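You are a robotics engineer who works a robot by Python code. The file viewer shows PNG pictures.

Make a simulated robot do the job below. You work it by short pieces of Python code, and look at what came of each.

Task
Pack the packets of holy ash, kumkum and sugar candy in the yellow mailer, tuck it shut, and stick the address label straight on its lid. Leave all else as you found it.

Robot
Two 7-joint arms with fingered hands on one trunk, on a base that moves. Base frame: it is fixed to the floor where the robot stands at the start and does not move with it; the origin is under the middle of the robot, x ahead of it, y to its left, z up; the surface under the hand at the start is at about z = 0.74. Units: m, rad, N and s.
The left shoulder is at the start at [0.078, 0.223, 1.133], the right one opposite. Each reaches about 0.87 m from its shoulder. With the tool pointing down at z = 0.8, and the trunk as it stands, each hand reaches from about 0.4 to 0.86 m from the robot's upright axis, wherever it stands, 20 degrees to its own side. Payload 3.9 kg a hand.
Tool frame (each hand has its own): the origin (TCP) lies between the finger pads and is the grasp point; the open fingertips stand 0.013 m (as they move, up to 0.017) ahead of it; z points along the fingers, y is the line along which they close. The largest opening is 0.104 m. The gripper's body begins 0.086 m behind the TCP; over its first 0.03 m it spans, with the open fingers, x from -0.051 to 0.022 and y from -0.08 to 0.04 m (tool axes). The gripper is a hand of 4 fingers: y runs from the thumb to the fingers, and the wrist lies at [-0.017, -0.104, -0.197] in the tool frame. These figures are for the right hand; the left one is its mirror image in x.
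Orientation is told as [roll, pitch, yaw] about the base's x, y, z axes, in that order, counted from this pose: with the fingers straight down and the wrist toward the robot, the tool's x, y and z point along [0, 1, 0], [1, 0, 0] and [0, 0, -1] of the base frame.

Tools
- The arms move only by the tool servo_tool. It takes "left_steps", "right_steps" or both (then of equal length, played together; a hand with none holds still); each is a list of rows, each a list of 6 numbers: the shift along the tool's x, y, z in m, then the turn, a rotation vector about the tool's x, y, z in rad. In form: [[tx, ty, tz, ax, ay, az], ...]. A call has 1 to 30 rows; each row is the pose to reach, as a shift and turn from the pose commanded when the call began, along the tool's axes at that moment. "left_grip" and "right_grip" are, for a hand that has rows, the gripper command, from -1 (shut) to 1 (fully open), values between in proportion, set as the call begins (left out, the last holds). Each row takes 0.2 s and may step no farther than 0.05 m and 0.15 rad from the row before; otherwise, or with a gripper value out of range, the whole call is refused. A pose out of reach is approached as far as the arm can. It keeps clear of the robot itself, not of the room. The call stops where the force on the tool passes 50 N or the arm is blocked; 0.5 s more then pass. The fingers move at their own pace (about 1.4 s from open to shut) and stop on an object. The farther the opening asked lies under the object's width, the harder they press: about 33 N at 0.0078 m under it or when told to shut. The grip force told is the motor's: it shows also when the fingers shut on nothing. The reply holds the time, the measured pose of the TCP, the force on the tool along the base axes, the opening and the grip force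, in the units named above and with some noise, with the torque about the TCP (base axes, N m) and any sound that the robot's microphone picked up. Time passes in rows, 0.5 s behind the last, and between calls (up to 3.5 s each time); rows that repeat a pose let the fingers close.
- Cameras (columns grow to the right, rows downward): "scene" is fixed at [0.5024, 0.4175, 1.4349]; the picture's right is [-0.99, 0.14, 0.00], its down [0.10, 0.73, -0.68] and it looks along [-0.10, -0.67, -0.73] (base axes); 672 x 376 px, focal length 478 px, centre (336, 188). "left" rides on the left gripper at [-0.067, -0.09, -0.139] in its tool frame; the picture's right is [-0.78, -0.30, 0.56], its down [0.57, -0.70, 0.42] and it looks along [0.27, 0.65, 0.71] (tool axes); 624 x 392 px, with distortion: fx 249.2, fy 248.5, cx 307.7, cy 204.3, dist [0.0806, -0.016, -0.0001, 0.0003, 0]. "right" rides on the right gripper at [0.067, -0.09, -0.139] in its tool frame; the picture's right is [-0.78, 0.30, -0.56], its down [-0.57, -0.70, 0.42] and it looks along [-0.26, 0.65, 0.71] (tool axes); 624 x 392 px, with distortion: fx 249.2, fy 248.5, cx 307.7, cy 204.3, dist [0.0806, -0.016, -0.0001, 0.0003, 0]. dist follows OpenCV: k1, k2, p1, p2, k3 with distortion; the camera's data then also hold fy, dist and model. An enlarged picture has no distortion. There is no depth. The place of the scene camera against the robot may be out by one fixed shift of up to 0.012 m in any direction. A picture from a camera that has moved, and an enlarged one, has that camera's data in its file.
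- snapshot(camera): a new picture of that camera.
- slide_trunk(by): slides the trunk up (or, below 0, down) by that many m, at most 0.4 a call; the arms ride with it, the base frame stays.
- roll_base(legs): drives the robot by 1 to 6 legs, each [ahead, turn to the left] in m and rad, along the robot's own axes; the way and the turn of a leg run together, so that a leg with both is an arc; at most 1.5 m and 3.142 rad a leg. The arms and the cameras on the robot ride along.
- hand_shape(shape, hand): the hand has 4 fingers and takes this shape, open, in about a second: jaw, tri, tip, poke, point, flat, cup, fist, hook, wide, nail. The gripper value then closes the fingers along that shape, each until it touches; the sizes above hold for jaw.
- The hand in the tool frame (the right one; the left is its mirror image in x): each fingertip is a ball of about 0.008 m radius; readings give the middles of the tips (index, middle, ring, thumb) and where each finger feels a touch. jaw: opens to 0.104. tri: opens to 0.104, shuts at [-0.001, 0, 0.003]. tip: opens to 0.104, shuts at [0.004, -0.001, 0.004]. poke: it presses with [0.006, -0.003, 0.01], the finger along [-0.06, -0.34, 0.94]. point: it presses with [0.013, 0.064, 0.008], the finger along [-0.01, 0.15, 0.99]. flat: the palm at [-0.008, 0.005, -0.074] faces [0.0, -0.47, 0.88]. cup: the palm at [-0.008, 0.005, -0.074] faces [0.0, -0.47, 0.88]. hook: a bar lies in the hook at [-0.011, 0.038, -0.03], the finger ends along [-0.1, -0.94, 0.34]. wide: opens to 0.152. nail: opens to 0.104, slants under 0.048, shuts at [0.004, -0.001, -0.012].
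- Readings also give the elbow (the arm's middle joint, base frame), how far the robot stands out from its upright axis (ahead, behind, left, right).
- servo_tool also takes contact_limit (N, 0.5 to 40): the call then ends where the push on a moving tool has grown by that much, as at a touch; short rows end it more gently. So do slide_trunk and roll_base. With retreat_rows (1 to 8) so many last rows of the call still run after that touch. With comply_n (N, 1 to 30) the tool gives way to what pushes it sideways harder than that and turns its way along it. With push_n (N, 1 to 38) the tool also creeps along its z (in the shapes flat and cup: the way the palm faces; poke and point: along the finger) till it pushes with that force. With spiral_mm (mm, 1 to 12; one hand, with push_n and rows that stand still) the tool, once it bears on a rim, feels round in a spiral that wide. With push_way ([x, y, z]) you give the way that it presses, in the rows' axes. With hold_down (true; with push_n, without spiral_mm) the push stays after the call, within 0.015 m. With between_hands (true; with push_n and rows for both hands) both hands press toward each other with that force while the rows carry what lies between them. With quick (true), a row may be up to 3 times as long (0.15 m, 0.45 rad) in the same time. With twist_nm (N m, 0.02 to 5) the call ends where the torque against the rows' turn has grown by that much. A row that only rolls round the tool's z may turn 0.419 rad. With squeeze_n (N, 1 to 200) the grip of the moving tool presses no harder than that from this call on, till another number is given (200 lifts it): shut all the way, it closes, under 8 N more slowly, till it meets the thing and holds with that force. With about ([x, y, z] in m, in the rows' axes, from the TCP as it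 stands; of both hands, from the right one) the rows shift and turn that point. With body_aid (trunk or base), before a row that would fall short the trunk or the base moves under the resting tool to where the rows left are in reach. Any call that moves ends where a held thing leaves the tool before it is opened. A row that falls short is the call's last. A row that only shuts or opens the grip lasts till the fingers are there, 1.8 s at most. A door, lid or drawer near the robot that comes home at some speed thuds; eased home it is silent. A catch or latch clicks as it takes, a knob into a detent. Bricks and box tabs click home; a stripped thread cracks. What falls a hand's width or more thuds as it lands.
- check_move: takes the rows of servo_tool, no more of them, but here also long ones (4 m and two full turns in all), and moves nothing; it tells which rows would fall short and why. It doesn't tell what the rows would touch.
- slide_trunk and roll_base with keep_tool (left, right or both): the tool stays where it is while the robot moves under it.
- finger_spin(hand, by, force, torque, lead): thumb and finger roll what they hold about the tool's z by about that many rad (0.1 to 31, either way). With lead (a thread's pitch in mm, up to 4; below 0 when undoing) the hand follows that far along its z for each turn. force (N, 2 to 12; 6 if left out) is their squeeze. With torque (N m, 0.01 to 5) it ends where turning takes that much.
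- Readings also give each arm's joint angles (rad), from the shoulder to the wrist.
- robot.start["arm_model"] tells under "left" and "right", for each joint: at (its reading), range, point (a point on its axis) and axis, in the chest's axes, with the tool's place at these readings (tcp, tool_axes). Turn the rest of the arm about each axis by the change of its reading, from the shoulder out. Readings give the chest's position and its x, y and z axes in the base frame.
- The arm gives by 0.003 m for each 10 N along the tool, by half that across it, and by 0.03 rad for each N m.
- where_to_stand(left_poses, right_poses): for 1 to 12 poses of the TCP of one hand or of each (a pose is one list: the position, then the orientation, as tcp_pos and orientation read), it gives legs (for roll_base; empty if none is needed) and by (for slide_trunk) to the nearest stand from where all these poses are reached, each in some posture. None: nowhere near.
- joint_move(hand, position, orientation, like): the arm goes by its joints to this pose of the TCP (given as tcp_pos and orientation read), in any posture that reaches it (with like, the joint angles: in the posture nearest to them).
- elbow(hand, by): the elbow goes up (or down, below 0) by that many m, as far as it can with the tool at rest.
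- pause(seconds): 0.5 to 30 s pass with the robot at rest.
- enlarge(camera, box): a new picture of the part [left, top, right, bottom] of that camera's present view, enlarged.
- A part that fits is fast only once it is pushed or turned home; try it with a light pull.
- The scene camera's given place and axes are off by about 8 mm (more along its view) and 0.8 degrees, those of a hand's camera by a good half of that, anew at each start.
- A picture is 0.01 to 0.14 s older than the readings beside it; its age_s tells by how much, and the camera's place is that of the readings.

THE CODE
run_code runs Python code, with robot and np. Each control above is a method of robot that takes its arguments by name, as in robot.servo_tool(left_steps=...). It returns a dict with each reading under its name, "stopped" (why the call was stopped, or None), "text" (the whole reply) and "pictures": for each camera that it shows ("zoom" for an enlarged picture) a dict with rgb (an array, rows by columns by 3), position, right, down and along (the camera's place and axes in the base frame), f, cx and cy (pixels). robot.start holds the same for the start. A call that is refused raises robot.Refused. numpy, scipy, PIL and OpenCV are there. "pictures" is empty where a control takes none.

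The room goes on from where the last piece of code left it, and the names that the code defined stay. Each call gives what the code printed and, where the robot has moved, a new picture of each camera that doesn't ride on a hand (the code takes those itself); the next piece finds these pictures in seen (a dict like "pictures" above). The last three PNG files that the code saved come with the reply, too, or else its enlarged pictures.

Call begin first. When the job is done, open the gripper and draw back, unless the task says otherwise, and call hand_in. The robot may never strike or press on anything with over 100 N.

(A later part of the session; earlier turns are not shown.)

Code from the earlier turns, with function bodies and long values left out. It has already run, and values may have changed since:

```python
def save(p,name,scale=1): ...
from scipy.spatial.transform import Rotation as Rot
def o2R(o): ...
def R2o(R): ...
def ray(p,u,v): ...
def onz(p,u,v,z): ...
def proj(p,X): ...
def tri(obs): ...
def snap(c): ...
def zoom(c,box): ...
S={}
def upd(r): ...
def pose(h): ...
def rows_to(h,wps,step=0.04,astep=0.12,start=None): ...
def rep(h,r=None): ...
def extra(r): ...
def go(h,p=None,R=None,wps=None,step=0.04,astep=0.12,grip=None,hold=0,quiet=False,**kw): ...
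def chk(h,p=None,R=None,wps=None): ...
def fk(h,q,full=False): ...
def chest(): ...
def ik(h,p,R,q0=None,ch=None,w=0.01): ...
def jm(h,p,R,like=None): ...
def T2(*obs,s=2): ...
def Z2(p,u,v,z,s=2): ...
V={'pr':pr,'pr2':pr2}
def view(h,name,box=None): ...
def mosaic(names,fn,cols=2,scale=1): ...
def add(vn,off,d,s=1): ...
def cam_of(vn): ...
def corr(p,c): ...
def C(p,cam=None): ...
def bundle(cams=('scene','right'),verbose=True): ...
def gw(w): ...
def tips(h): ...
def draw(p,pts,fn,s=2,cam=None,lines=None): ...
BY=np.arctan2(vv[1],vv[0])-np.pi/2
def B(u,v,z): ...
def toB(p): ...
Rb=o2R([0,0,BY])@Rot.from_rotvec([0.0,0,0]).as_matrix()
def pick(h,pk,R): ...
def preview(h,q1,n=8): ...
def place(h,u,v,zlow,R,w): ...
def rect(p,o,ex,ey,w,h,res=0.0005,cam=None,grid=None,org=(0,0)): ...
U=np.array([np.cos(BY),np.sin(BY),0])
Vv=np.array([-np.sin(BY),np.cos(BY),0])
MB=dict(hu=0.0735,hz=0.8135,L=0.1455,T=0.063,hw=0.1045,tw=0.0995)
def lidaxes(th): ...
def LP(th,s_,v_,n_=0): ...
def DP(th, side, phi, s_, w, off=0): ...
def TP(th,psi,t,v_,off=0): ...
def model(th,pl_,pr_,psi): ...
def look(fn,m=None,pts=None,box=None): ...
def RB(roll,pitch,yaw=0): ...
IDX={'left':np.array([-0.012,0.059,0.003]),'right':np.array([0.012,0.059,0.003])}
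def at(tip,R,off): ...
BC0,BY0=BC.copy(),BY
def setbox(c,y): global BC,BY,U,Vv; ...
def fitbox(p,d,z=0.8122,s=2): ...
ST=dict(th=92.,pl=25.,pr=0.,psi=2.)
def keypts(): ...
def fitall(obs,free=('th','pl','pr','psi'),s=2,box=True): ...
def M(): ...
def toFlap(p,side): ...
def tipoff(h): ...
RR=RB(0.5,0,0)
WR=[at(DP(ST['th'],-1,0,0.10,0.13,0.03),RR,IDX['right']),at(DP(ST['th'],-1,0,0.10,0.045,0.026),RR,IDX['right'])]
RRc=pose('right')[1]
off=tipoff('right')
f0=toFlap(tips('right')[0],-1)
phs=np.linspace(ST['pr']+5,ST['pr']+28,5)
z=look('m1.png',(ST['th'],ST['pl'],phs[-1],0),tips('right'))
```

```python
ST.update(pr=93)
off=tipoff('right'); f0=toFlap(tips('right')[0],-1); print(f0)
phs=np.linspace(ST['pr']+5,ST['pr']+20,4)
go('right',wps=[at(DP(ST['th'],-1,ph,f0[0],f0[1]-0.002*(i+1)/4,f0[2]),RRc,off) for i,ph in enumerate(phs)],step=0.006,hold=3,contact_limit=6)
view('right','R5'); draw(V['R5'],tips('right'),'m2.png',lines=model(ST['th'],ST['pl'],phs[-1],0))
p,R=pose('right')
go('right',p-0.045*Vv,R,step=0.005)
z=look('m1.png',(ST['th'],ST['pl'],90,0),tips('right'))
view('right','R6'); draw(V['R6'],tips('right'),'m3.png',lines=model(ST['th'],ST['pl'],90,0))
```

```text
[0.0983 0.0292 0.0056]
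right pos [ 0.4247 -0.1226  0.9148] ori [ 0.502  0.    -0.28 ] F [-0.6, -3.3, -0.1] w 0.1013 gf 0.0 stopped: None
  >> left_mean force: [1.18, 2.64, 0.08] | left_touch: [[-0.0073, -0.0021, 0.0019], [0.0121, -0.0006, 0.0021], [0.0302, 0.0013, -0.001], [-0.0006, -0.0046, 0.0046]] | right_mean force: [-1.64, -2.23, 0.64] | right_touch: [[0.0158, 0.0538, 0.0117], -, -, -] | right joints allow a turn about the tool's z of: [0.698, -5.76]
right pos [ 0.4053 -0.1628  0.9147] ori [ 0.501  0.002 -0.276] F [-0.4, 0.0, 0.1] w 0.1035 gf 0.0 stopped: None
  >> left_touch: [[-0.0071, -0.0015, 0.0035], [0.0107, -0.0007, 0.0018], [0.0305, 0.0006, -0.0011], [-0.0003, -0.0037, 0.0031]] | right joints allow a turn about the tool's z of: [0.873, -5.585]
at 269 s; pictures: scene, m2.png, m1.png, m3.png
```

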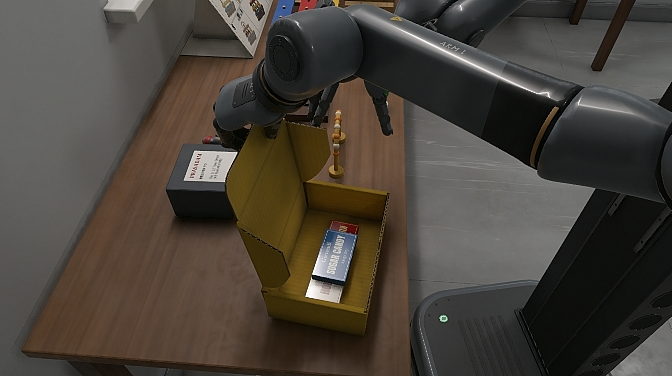

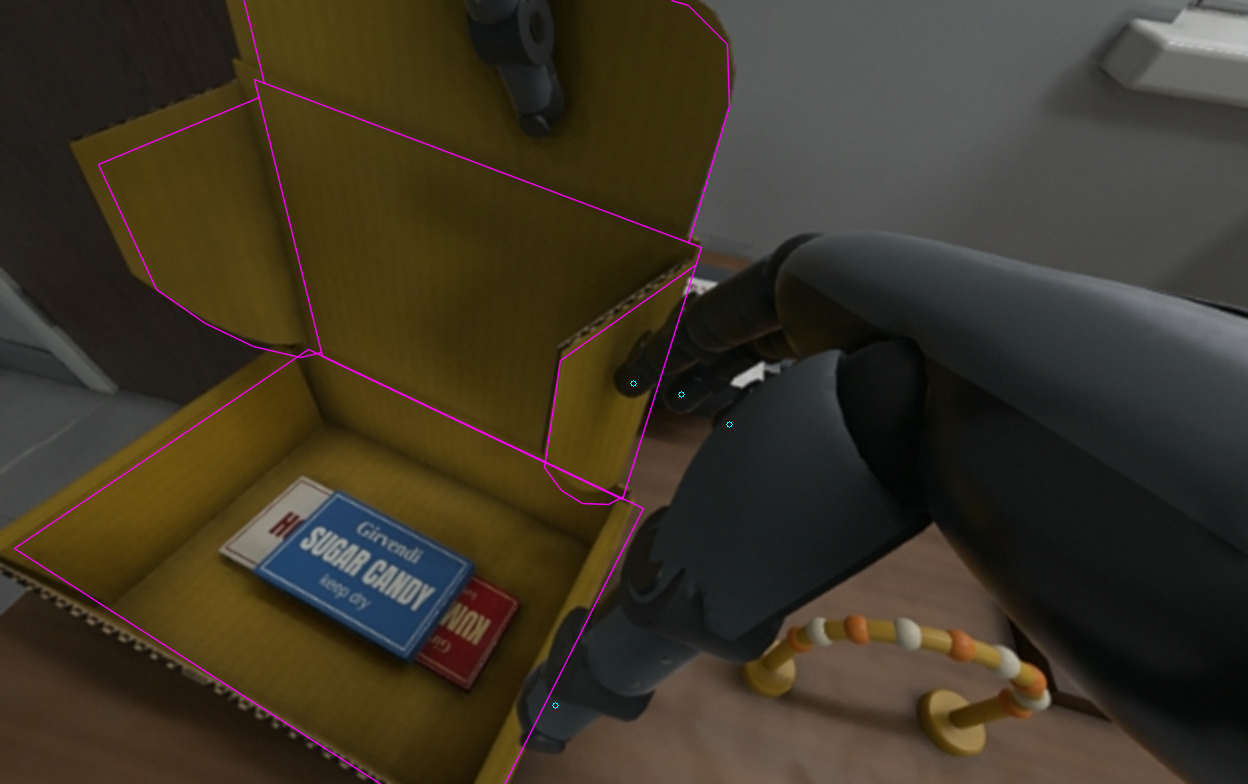

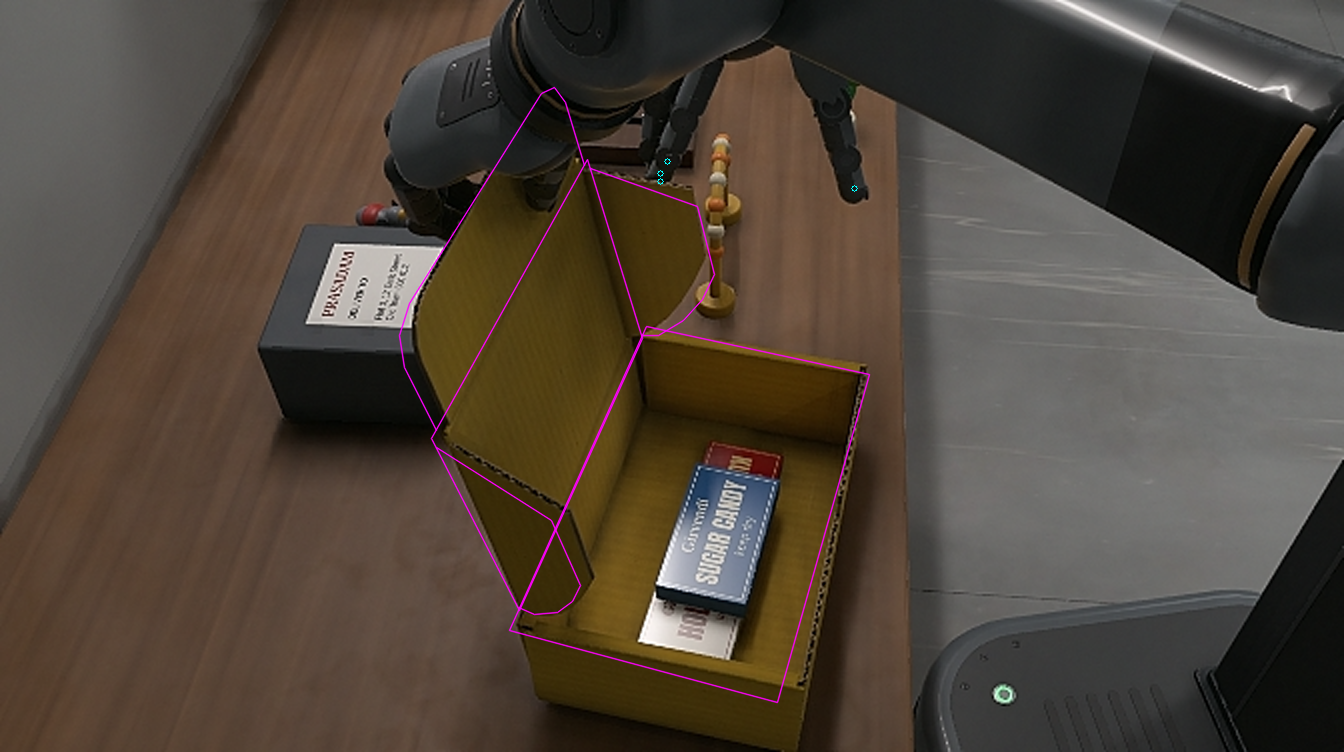

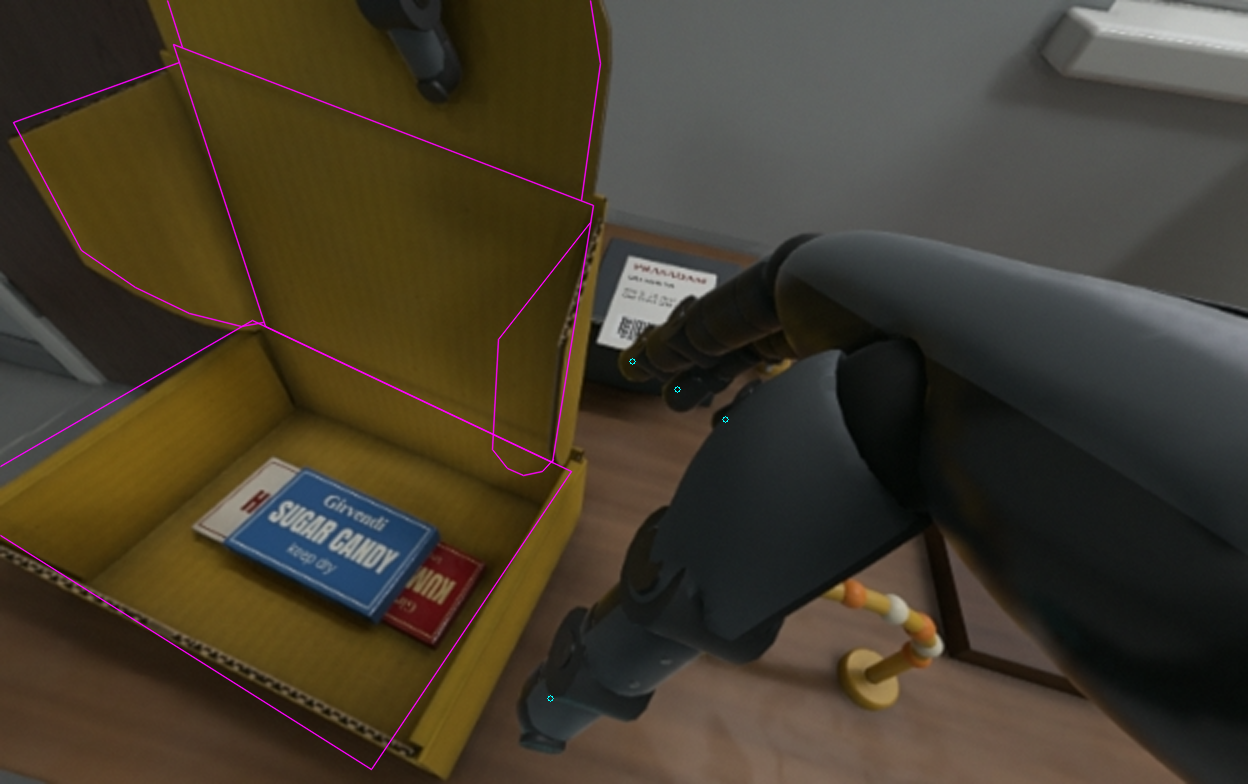

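```python
p,R=pose('right')
go('right',wps=[(p-0.06*Vv+[0,0,0.03],R),([0.40,-0.33,1.05],Rb)],step=0.03)
p,R=pose('left')
Rn=Rot.from_rotvec([0,0,0.16]).as_matrix()@R
go('left',p+[0.004,0,-0.0015],Rn,step=0.003,astep=0.015,hold=1)
p,R=pose('left')
r=upd(robot.servo_tool(left_steps=[[0]*6]*5,left_grip=gw(0.05)))
go('left',wps=[(p+[0,0.02,0.08],R),([0.50,0.2,1.10],R)],step=0.03)
setbox(BC0,BY0)
go('left',B(0.0,0.36,0.98),RB(-0.5,0,-0.25),step=0.035,grip=1)
z=look('m1.png',(97,75,78,0))
view('left','L4'); draw(V['L4'],None,'m3.png',lines=model(97,75,78,0))
view('right','R4'); draw(V['R4'],None,'m2.png',lines=model(97,75,78,0))
```

```text
right pos [ 0.4013 -0.3307  1.0491] ori [ 0.003  0.    -0.221] F [0.4, -0.7, -1.6] w 0.1035 gf 0.1 stopped: None
  >> left_touch: [[-0.0067, -0.0013, 0.0041], [0.0113, -0.0002, 0.0023], [0.0301, 0.0013, -0.0012], [0.0002, -0.0039, 0.0033]] | right joints allow a turn about the tool's z of: [1.745, -0.873]
left pos [ 0.5473 -0.0864  0.9862] ori [-0.35   0.082 -0.128] F [1.4, 1.5, 2.0] w 0.0002 gf 17.9 stopped: None
  >> left_touch: [[-0.0055, -0.0023, 0.0026], [0.0117, 0.0002, 0.0022], [0.0314, 0.0015, -0.0006], [0.0, -0.0034, 0.0023]] | left joints allow a turn about the tool's z of: [0.698, -0.873]
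left pos [0.4999 0.2005 1.1019] ori [-0.349  0.079 -0.123] F [0.5, -0.3, -0.9] w 0.0491 gf 0.1 stopped: None
  >> left joints allow a turn about the tool's z of: [3.665, -2.094]
left pos [0.5444 0.3254 0.9817] ori [-0.501  0.003 -0.475] F [-0.3, -0.2, 0.4] w 0.0929 gf 0.0 stopped: None
  >> left joints allow a turn about the tool's z of: [0.524, -2.618]
at 284 s; pictures: scene, m1.png, m3.png, m2.png
```

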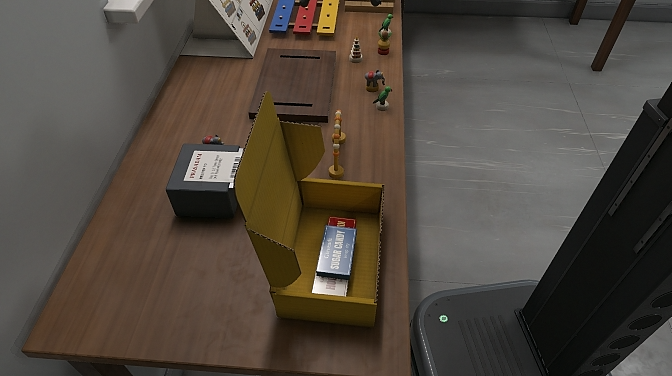

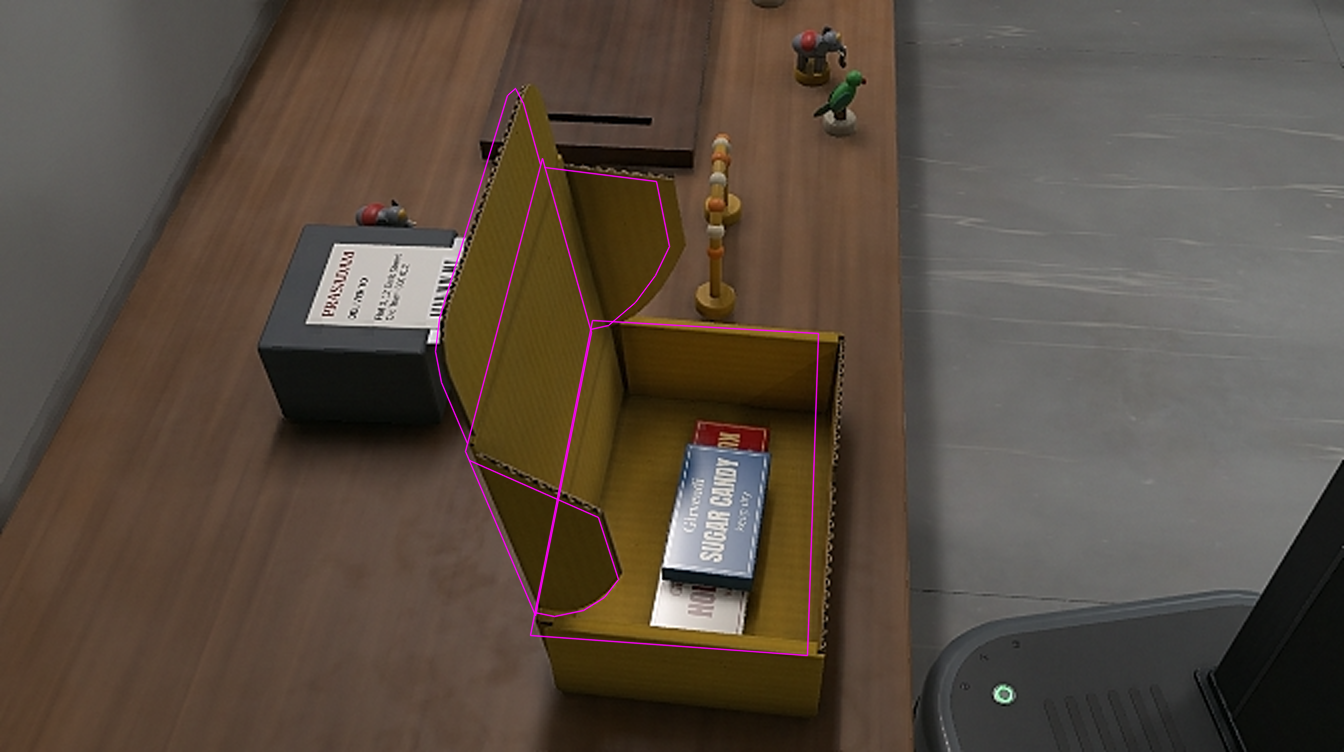

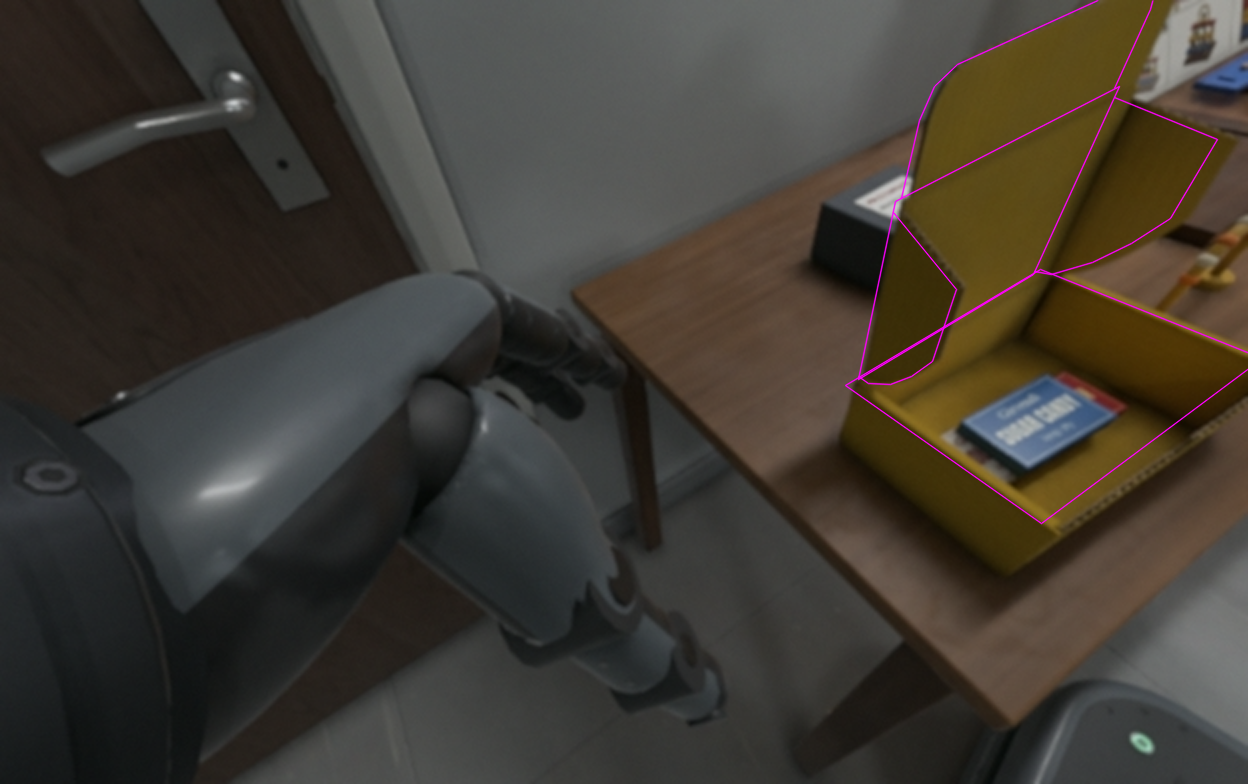

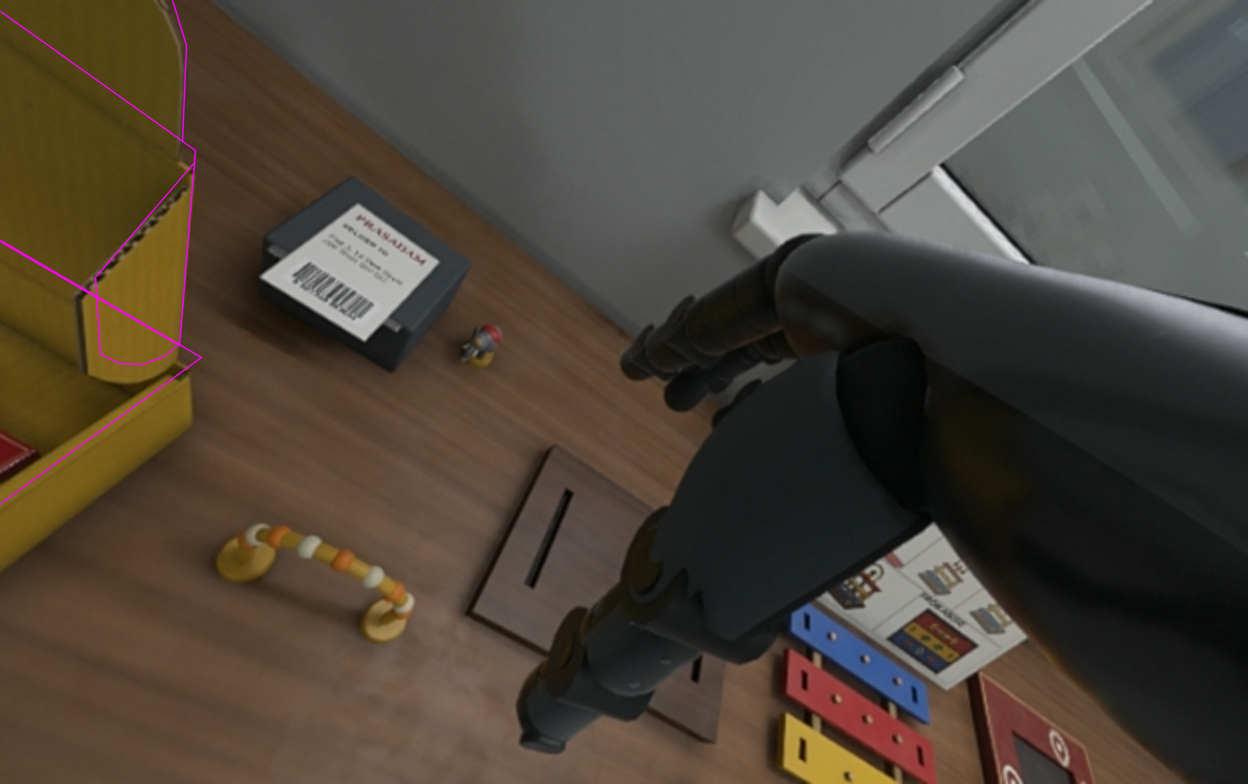

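```python
ST.update(th=98,pl=75,pr=78,psi=0)
fitall([(z,dict(FR=(845,336),BR=(619,318),TL=(471,442),L1=(602,511),L2=(622,572),BL=(537,623),FL=(825,655),R1=(674,178),R2=(685,243),TR=(561,156))),(V['R4'],dict(TR=(192,164),R1=(84,296),R2=(88,374),BR=(189,372))),(V['L4'],dict(TL=(903,197),L1=(960,283),R1=(1237,138),FL=(1056,535)))],free=('th','pl','pr'))
draw(z,None,'m1.png',lines=model(*M()))
th0=ST['th']; 
def tuckpath(psis,ths,t=0.043,lag=0.75,v=0.01,yaw=0):
    out=[]
    for ps_,th in zip(psis,ths):
        a=ps_+(90-th)   # angle of the flap from the vertical, toward the robot
        out.append((TP(th,ps_,t,v,0.002),RB(0,-np.radians(a*lag),yaw)))
    return out
Wt=tuckpath([0,20,40,60,80],[th0,93,90,90,90])
chk('right',wps=[(B(0.03,-0.12,1.09),RB(0,0,0)),(Wt[0][0]+[0,0,0.07],Wt[0][1])]+Wt)
for p,R in Wt: print(toB(p),toB(p+R@[-0.017,-0.104,-0.197]),ik('right',p,R)[0])
```

```text
box [ 0.4552 -0.026 ] -0.2537 moved [-0.0109  0.0002] -1.7 {'th': 99.5, 'pl': 73.6, 'pr': 76.9, 'psi': 0} res mm [-3.2 -0.8 -3.2 -1.  -0.3  0.9 -0.6  0.5  1.6  1.2  4.4  3.2 -2.2  0.6
 -1.8 -2.3  1.3 -1.7 -2.7 -0.8  0.3  1.7  0.5 -1.5 -1.6 -0.8 -0.6  3.1
 -0.2  2.5  1.6  2.3  3.8 -0.4 -1.4 -2.4]
every row is in reach
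right fingertips at the last pose, as now bent (base frame): [[0.521, -0.021, 1.017], [0.517, -0.043, 1.018], [0.509, -0.066, 1.02], [0.46, -0.017, 0.915]]
[0.1066 0.01   0.9991] [ 0.0278 -0.007   1.2075] [ 0.3736  0.1916 -0.7789  1.4662 -0.0742 -1.3504  1.1411]
[0.0705 0.01   1.0005] [-0.0745 -0.007   1.1697] [ 0.1442  0.1936 -0.8904  1.5526 -0.6155 -1.2074  1.3619]
[0.0474 0.01   0.9932] [-0.1412 -0.007   1.1118] [ 0.0888  0.2405 -1.0263  1.447  -1.0395 -1.1767  1.7223]
[0.0373 0.01   0.9822] [-0.1756 -0.007   1.048 ] [ 0.1618  0.2491 -1.1817  1.2339 -1.2779 -1.3132  2.05  ]
[0.0315 0.01   0.9684] [-0.1911 -0.007   0.9769] [ 0.2682  0.1499 -1.3475  0.8811 -1.3827 -1.53    2.3341]
at 286 s; pictures: scene, m1.png
```

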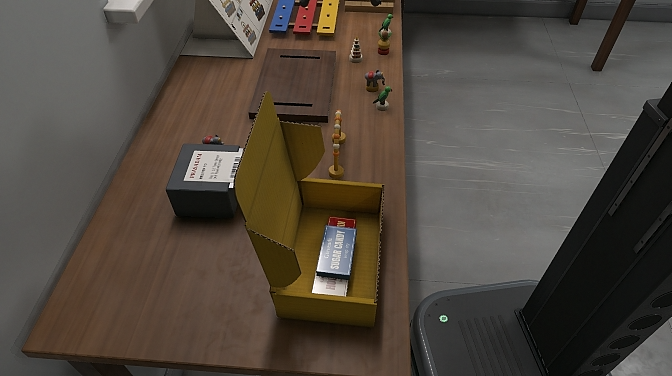

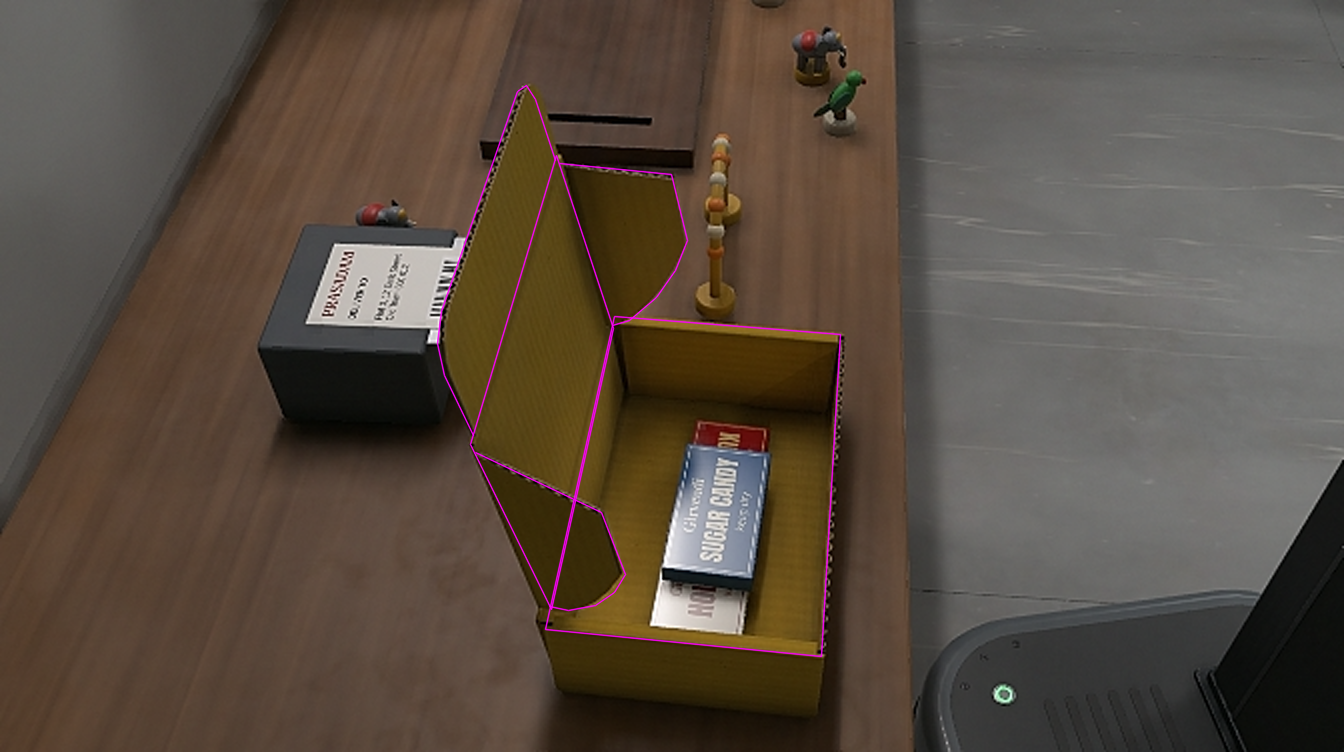

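```python
def tuckpath(psis,ths,leads,t=0.043,v=0.01,yaw=0):
    return [(TP(th,ps_,t,v,0.002),RB(0,-np.radians(ps_+90-th+ld),yaw)) for ps_,th,ld in zip(psis,ths,leads)]
g0=tuckpath([0],[th0],[0])[0]
go('right',wps=[(B(0.03,-0.12,1.09),RB(0,0,0)),(g0[0]+[0,0,0.06],g0[1])],grip=gw(0.04),step=0.03)
go('right',wps=[g0],step=0.015,contact_limit=3)
r=upd(robot.servo_tool(right_steps=[[0]*6]*8,right_grip=-1,squeeze_n=16)); rep('right'); extra(r)
Wt=tuckpath([6,12,20,28,36,45],[97,95,93,91,90,90],[5,10,10,8,5,0])
go('right',wps=Wt,step=0.006,astep=0.05,hold=3)
z=look('m1.png',(90,ST['pl'],ST['pr'],45),tips('right'))
view('left','L4'); draw(V['L4'],tips('right'),'m3.png',lines=model(90,ST['pl'],ST['pr'],45))
```

```text
right pos [ 0.5616 -0.0417  1.0596] ori [-0.004  0.161 -0.252] F [-1.1, 0.6, 0.8] w 0.0401 gf 0.1 stopped: None
  >> right joints allow a turn about the tool's z of: [1.047, -2.618]
right pos [ 0.5608 -0.0453  0.9993] ori [ 0.002  0.167 -0.251] F [0.3, -0.1, -0.6] w 0.0401 gf 0.0 stopped: None
  >> right joints allow a turn about the tool's z of: [1.222, -2.269]
right pos [ 0.5608 -0.0455  0.9991] ori [ 0.002  0.165 -0.249] F [-0.5, -0.7, 0.0] w 0.0001 gf 16.1 stopped: None
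  >> left_mean force: [0.12, 0.09, -0.04] | right_mean force: [-0.09, -0.03, -0.06] | right_touch: [[0.007, -0.0019, 0.0029], [-0.0112, -0.0025, 0.0027], [-0.0288, -0.0031, 0.0018], [0.0002, -0.0058, 0.0018]] | right joints allow a turn about the tool's z of: [1.222, -2.269]
right pos [ 0.4983 -0.0235  0.9968] ori [ 0.004 -0.789 -0.26 ] F [-2.3, 0.2, 13.4] w 0.0 gf 15.7 stopped: None
  >> left_mean force: [-0.29, -0.14, -0.05] | right_mean force: [-1.9, 0.21, 12.29] | right_touch: [[0.0074, -0.0002, 0.0017], [-0.0116, -0.0003, 0.0016], [-0.0289, -0.001, -0.0012], [0.0, -0.0043, 0.004]] | right joints allow a turn about the tool's z of: [0.873, -2.967]
at 304 s; pictures: scene, m1.png, m3.png
```

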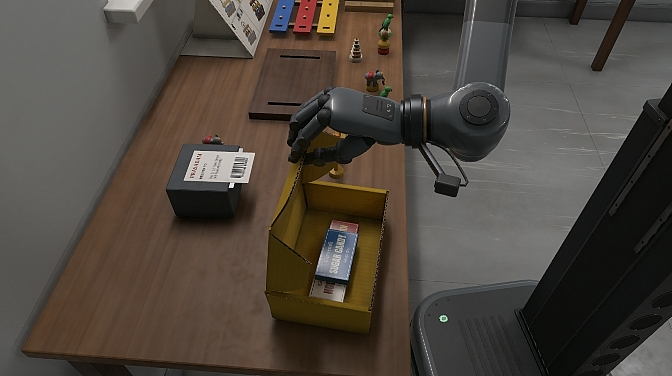

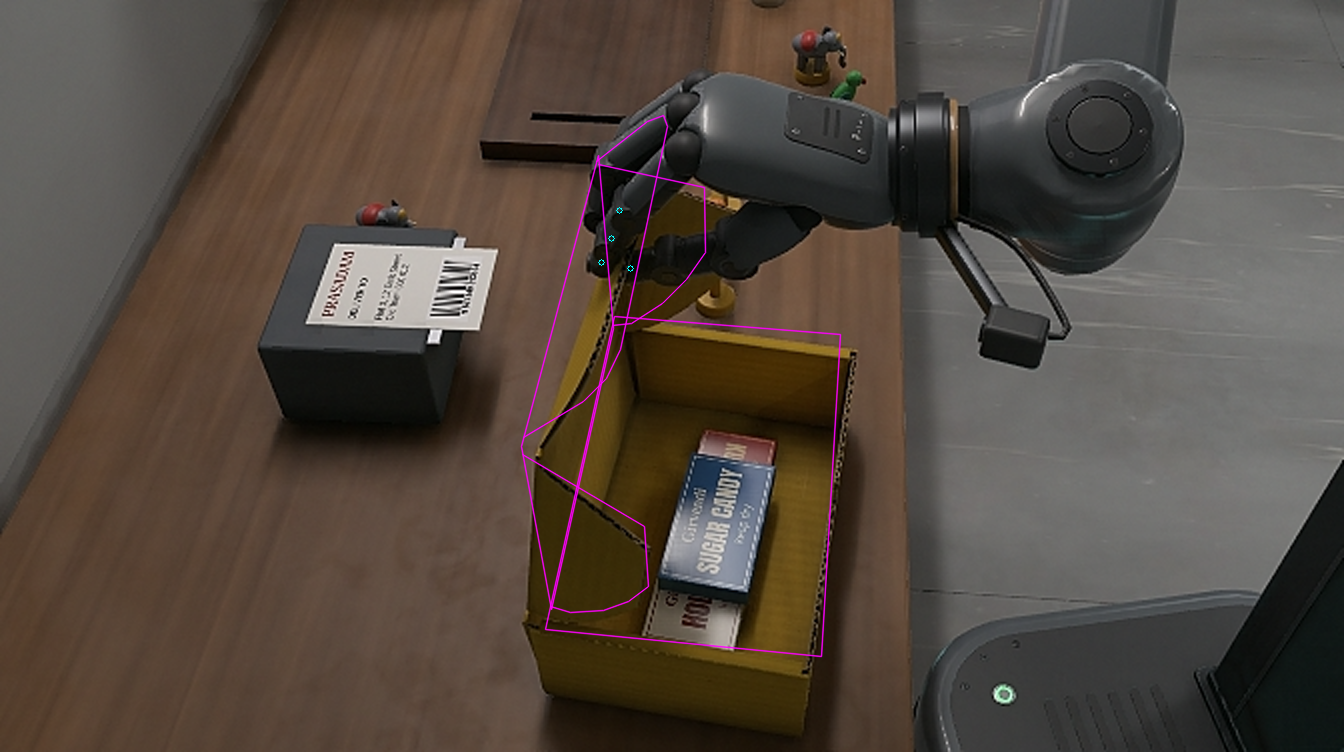

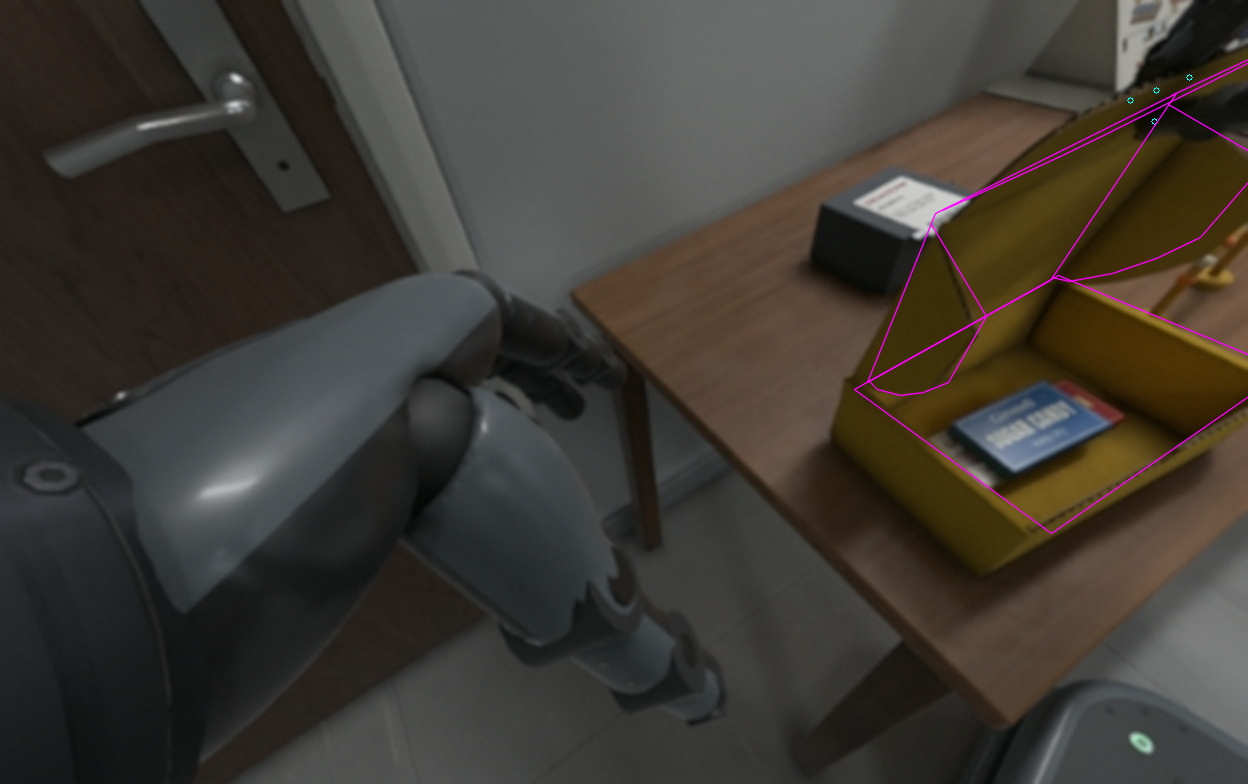

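```python
ST.update(th=84,psi=25)
fitall([(z,dict(FR=(857,350),TL=(536,453),L1=(648,547),BL=(523,624),FL=(806,674),KL=(606,343))),(V['L4'],dict(BL=(846,382),L1=(981,317),FL=(1026,531)))],free=('th','psi'))
z2=look('m1.png',M(),tips('right'),box=[270,100,370,200])
view('right','R4',[200,100,450,330]); draw(V['R4z'],tips('right'),'m2.png',lines=model(*M()))
def toTuck(p):
    o,s,n=lidaxes(ST['th']); d=np.array(p)-o; a=d@s-MB['L']; b=d@n
    ph=np.radians(ST['psi']); return np.array([a*np.cos(ph)+b*np.sin(ph),d@Vv,a*np.sin(ph)-b*np.cos(ph)])
print([toTuck(t) for t in tips('right')],S['right_torque'])
```

```text
box [ 0.4553 -0.0203] -0.3337 moved [-0.0109  0.0059] -6.3 {'th': 84.6, 'pl': 73.6, 'pr': 76.9, 'psi': 24.4} res mm [-0.9 -0.3 -0.2 -2.  -0.2 -2.3  4.6  1.2 -0.9 -0.2  0.6 -1.4  1.7  1.
 -1.9  9.5 -1.3  0.6]
[array([0.0399, 0.0186, 0.0092]), array([0.0396, 0.0008, 0.0089]), array([ 0.0419, -0.0192,  0.0093]), array([ 0.0376,  0.0103, -0.0056])] [-0.13, 0.08, 0.07]
at 308 s; pictures: scene, m1.png, m2.png
```

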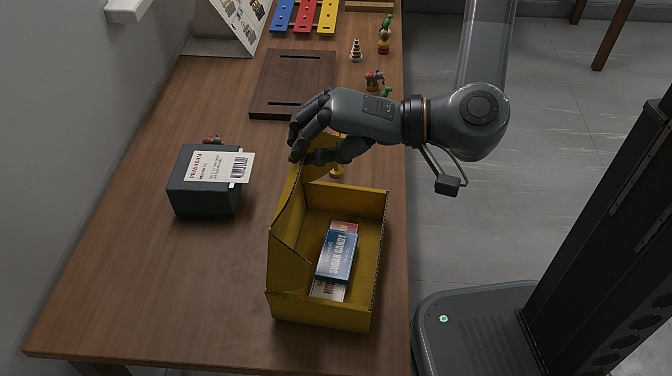

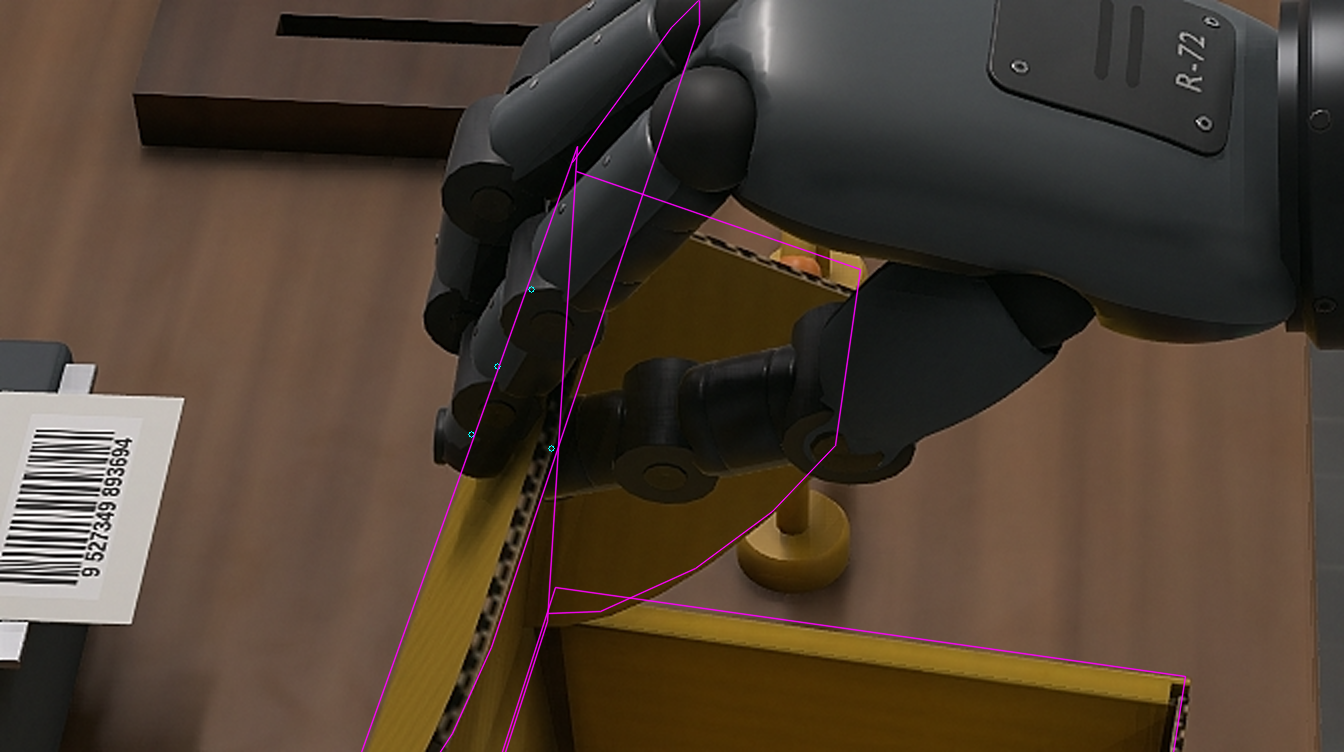

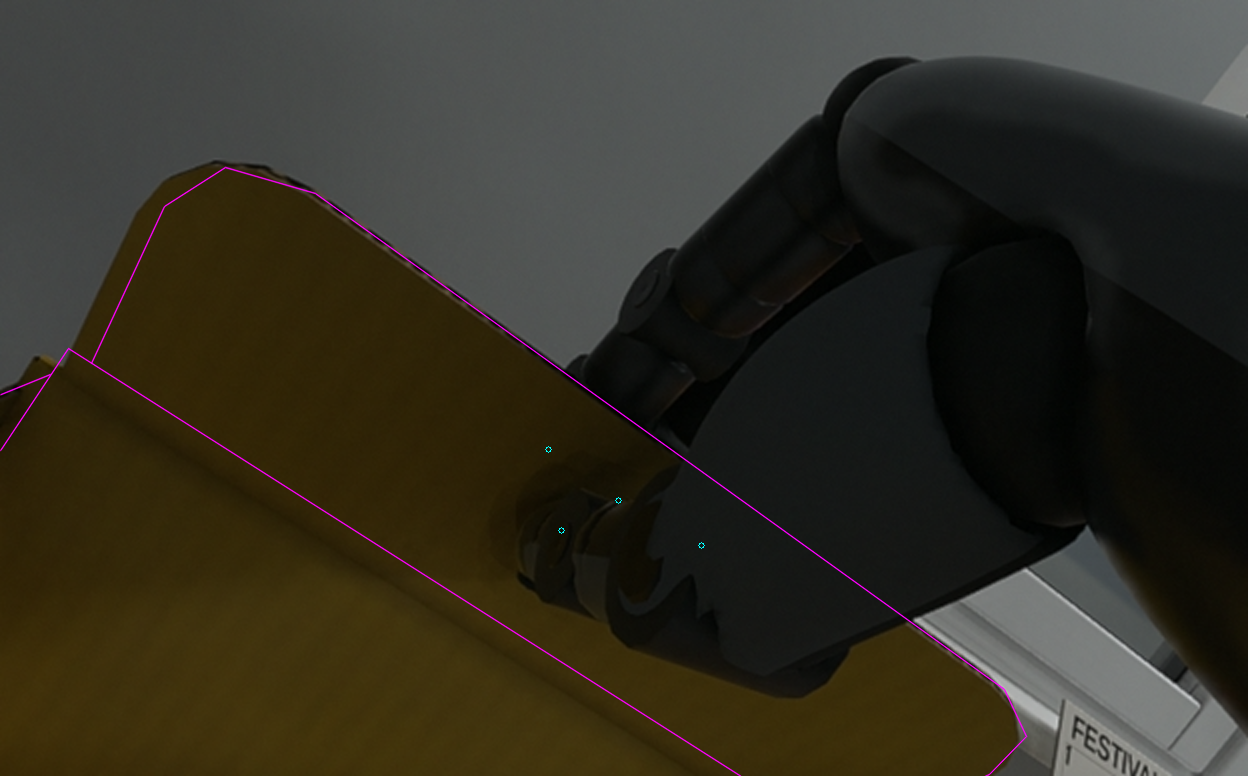

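```python
yw=-0.262-BY
Wt=tuckpath([32,40,50,60,70,80,88],[85,86,87,88,89,90,90],[10,6,0,-6,-12,-17,-22],t=0.042,v=0.01,yaw=yw)
print([toB(p) for p,R in Wt],toB(pose('right')[0]))
go('right',wps=Wt,step=0.005,astep=0.05,hold=3,contact_limit=12)
z=look('m1.png',(90,ST['pl'],ST['pr'],88),tips('right'))
view('left','L4'); draw(V['L4'],tips('right'),'m3.png',lines=model(90,ST['pl'],ST['pr'],88))
```

```text
[array([0.0371, 0.01  , 0.9932]), array([0.0356, 0.01  , 0.9902]), array([0.0335, 0.01  , 0.9857]), array([0.0323, 0.01  , 0.9804]), array([0.0319, 0.01  , 0.9745]), array([0.0325, 0.01  , 0.9683]), array([0.0316, 0.01  , 0.9625])] [0.0417 0.011  0.9965]
right pos [ 0.488 -0.021  0.962] ori [-0.017 -1.169 -0.254] F [-1.2, 0.4, 13.6] w 0.0008 gf 16.2 stopped: None
  >> left_mean force: [-0.18, -0.19, 0.0] | right_mean force: [-0.95, 0.55, 13.89] | right_touch: [[0.0081, 0.0002, 0.0061], [-0.0103, 0.0008, 0.009], [-0.0299, -0.0018, -0.0002], [0.0009, -0.0124, -0.0196]] | right joints allow a turn about the tool's z of: [0.0, -4.538]
at 315 s; pictures: scene, m1.png, m3.png
```

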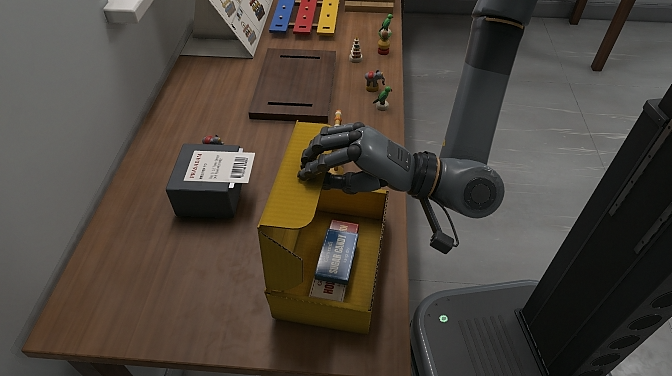

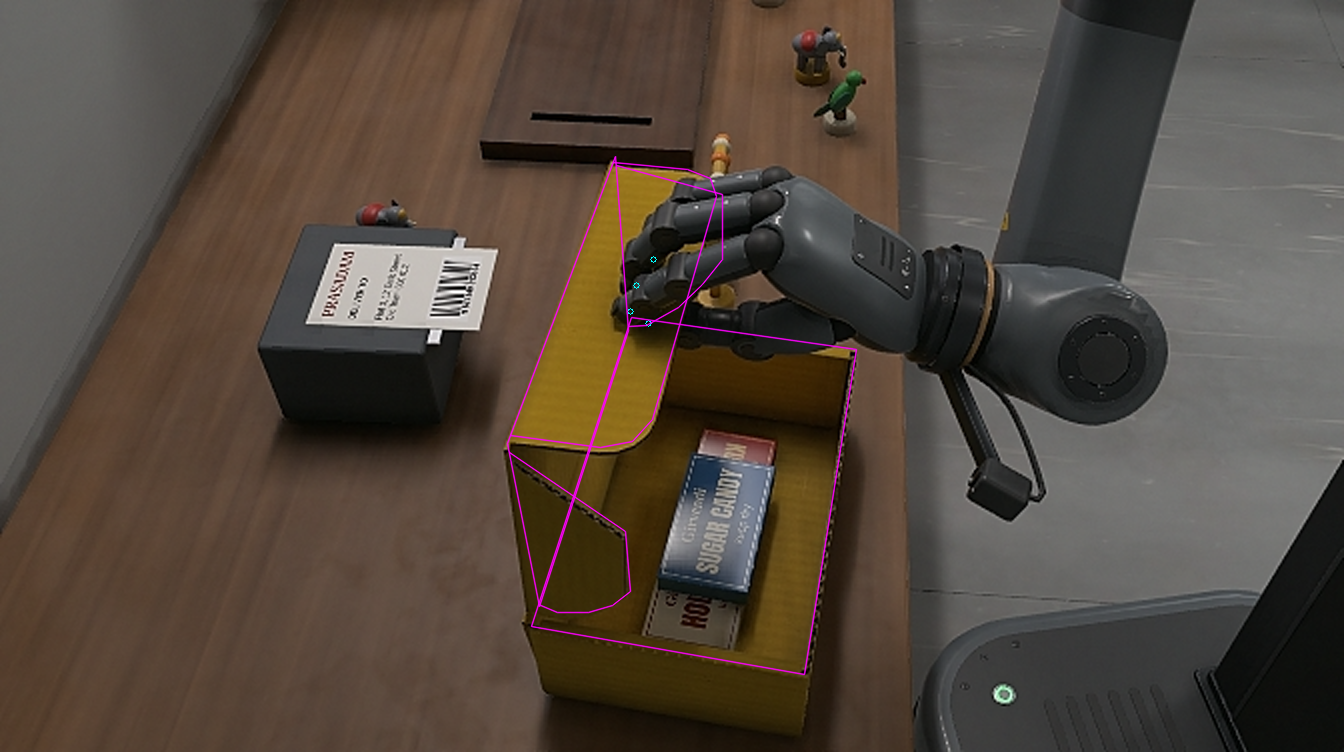

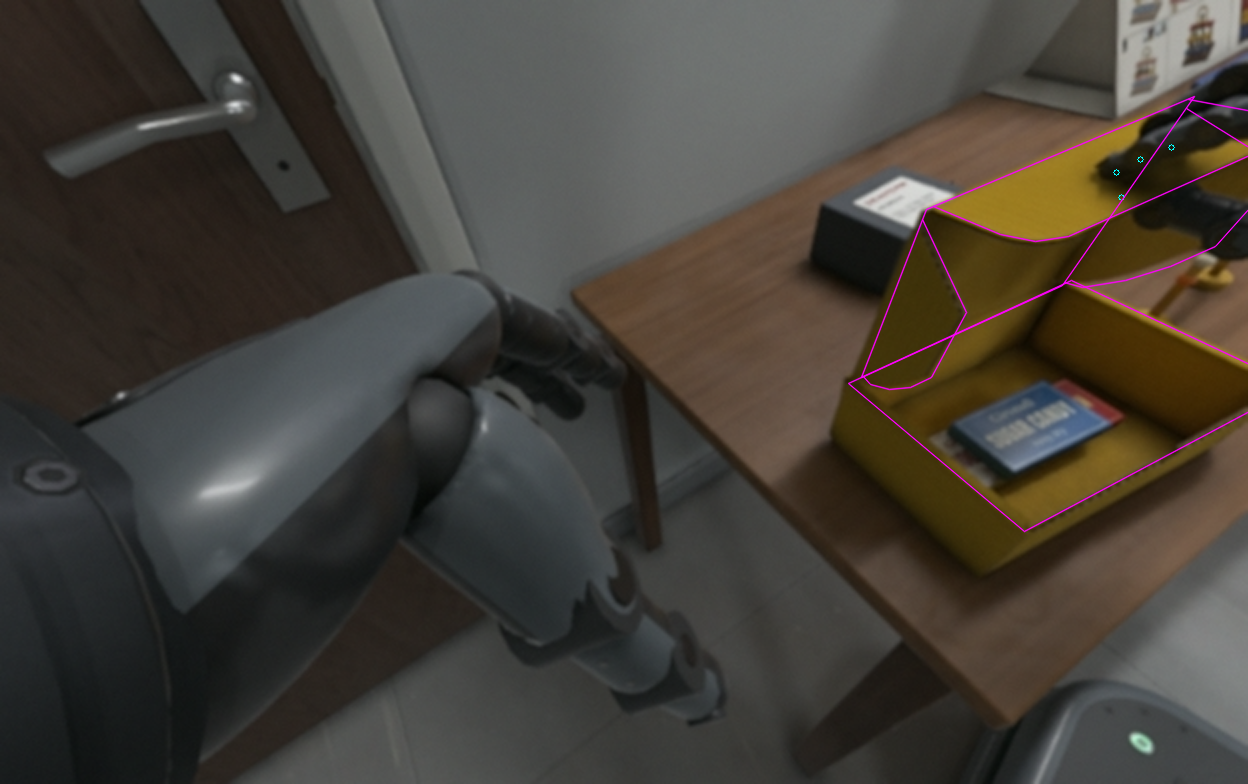

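```python
p,R=pose('right')
go('right',p+[0,0,0.02]-0.003*U,RB(0,-0.95,yw),step=0.004,astep=0.04,grip=gw(0.085),hold=2)
p,R=pose('right')
go('right',wps=[(p-0.04*U+[0,0,0.04],RB(0,-0.8,yw)),(B(-0.035,0.01,1.05),RB(0,-0.35,0))],step=0.02,grip=1)
z=look('m1.png',(92,ST['pl'],ST['pr'],60),tips('right'))
view('left','L4'); draw(V['L4'],tips('right'),'m3.png',lines=model(92,ST['pl'],ST['pr'],60))
```

```text
right pos [ 0.4866 -0.0227  0.9771] ori [ 0.    -0.931 -0.26 ] F [-0.7, -0.6, 0.2] w 0.0851 gf 0.0 stopped: None
  >> left_mean force: [0.09, 0.35, 0.25] | right_mean force: [0.22, 0.0, -0.21] | right joints allow a turn about the tool's z of: [0.698, -4.189]
right pos [0.4279 0.0002 1.0495] ori [-0.004 -0.343 -0.332] F [-0.4, -0.9, -0.6] w 0.1038 gf 0.0 stopped: None
  >> right joints allow a turn about the tool's z of: [0.698, -5.934]
at 323 s; pictures: scene, m1.png, m3.png
```

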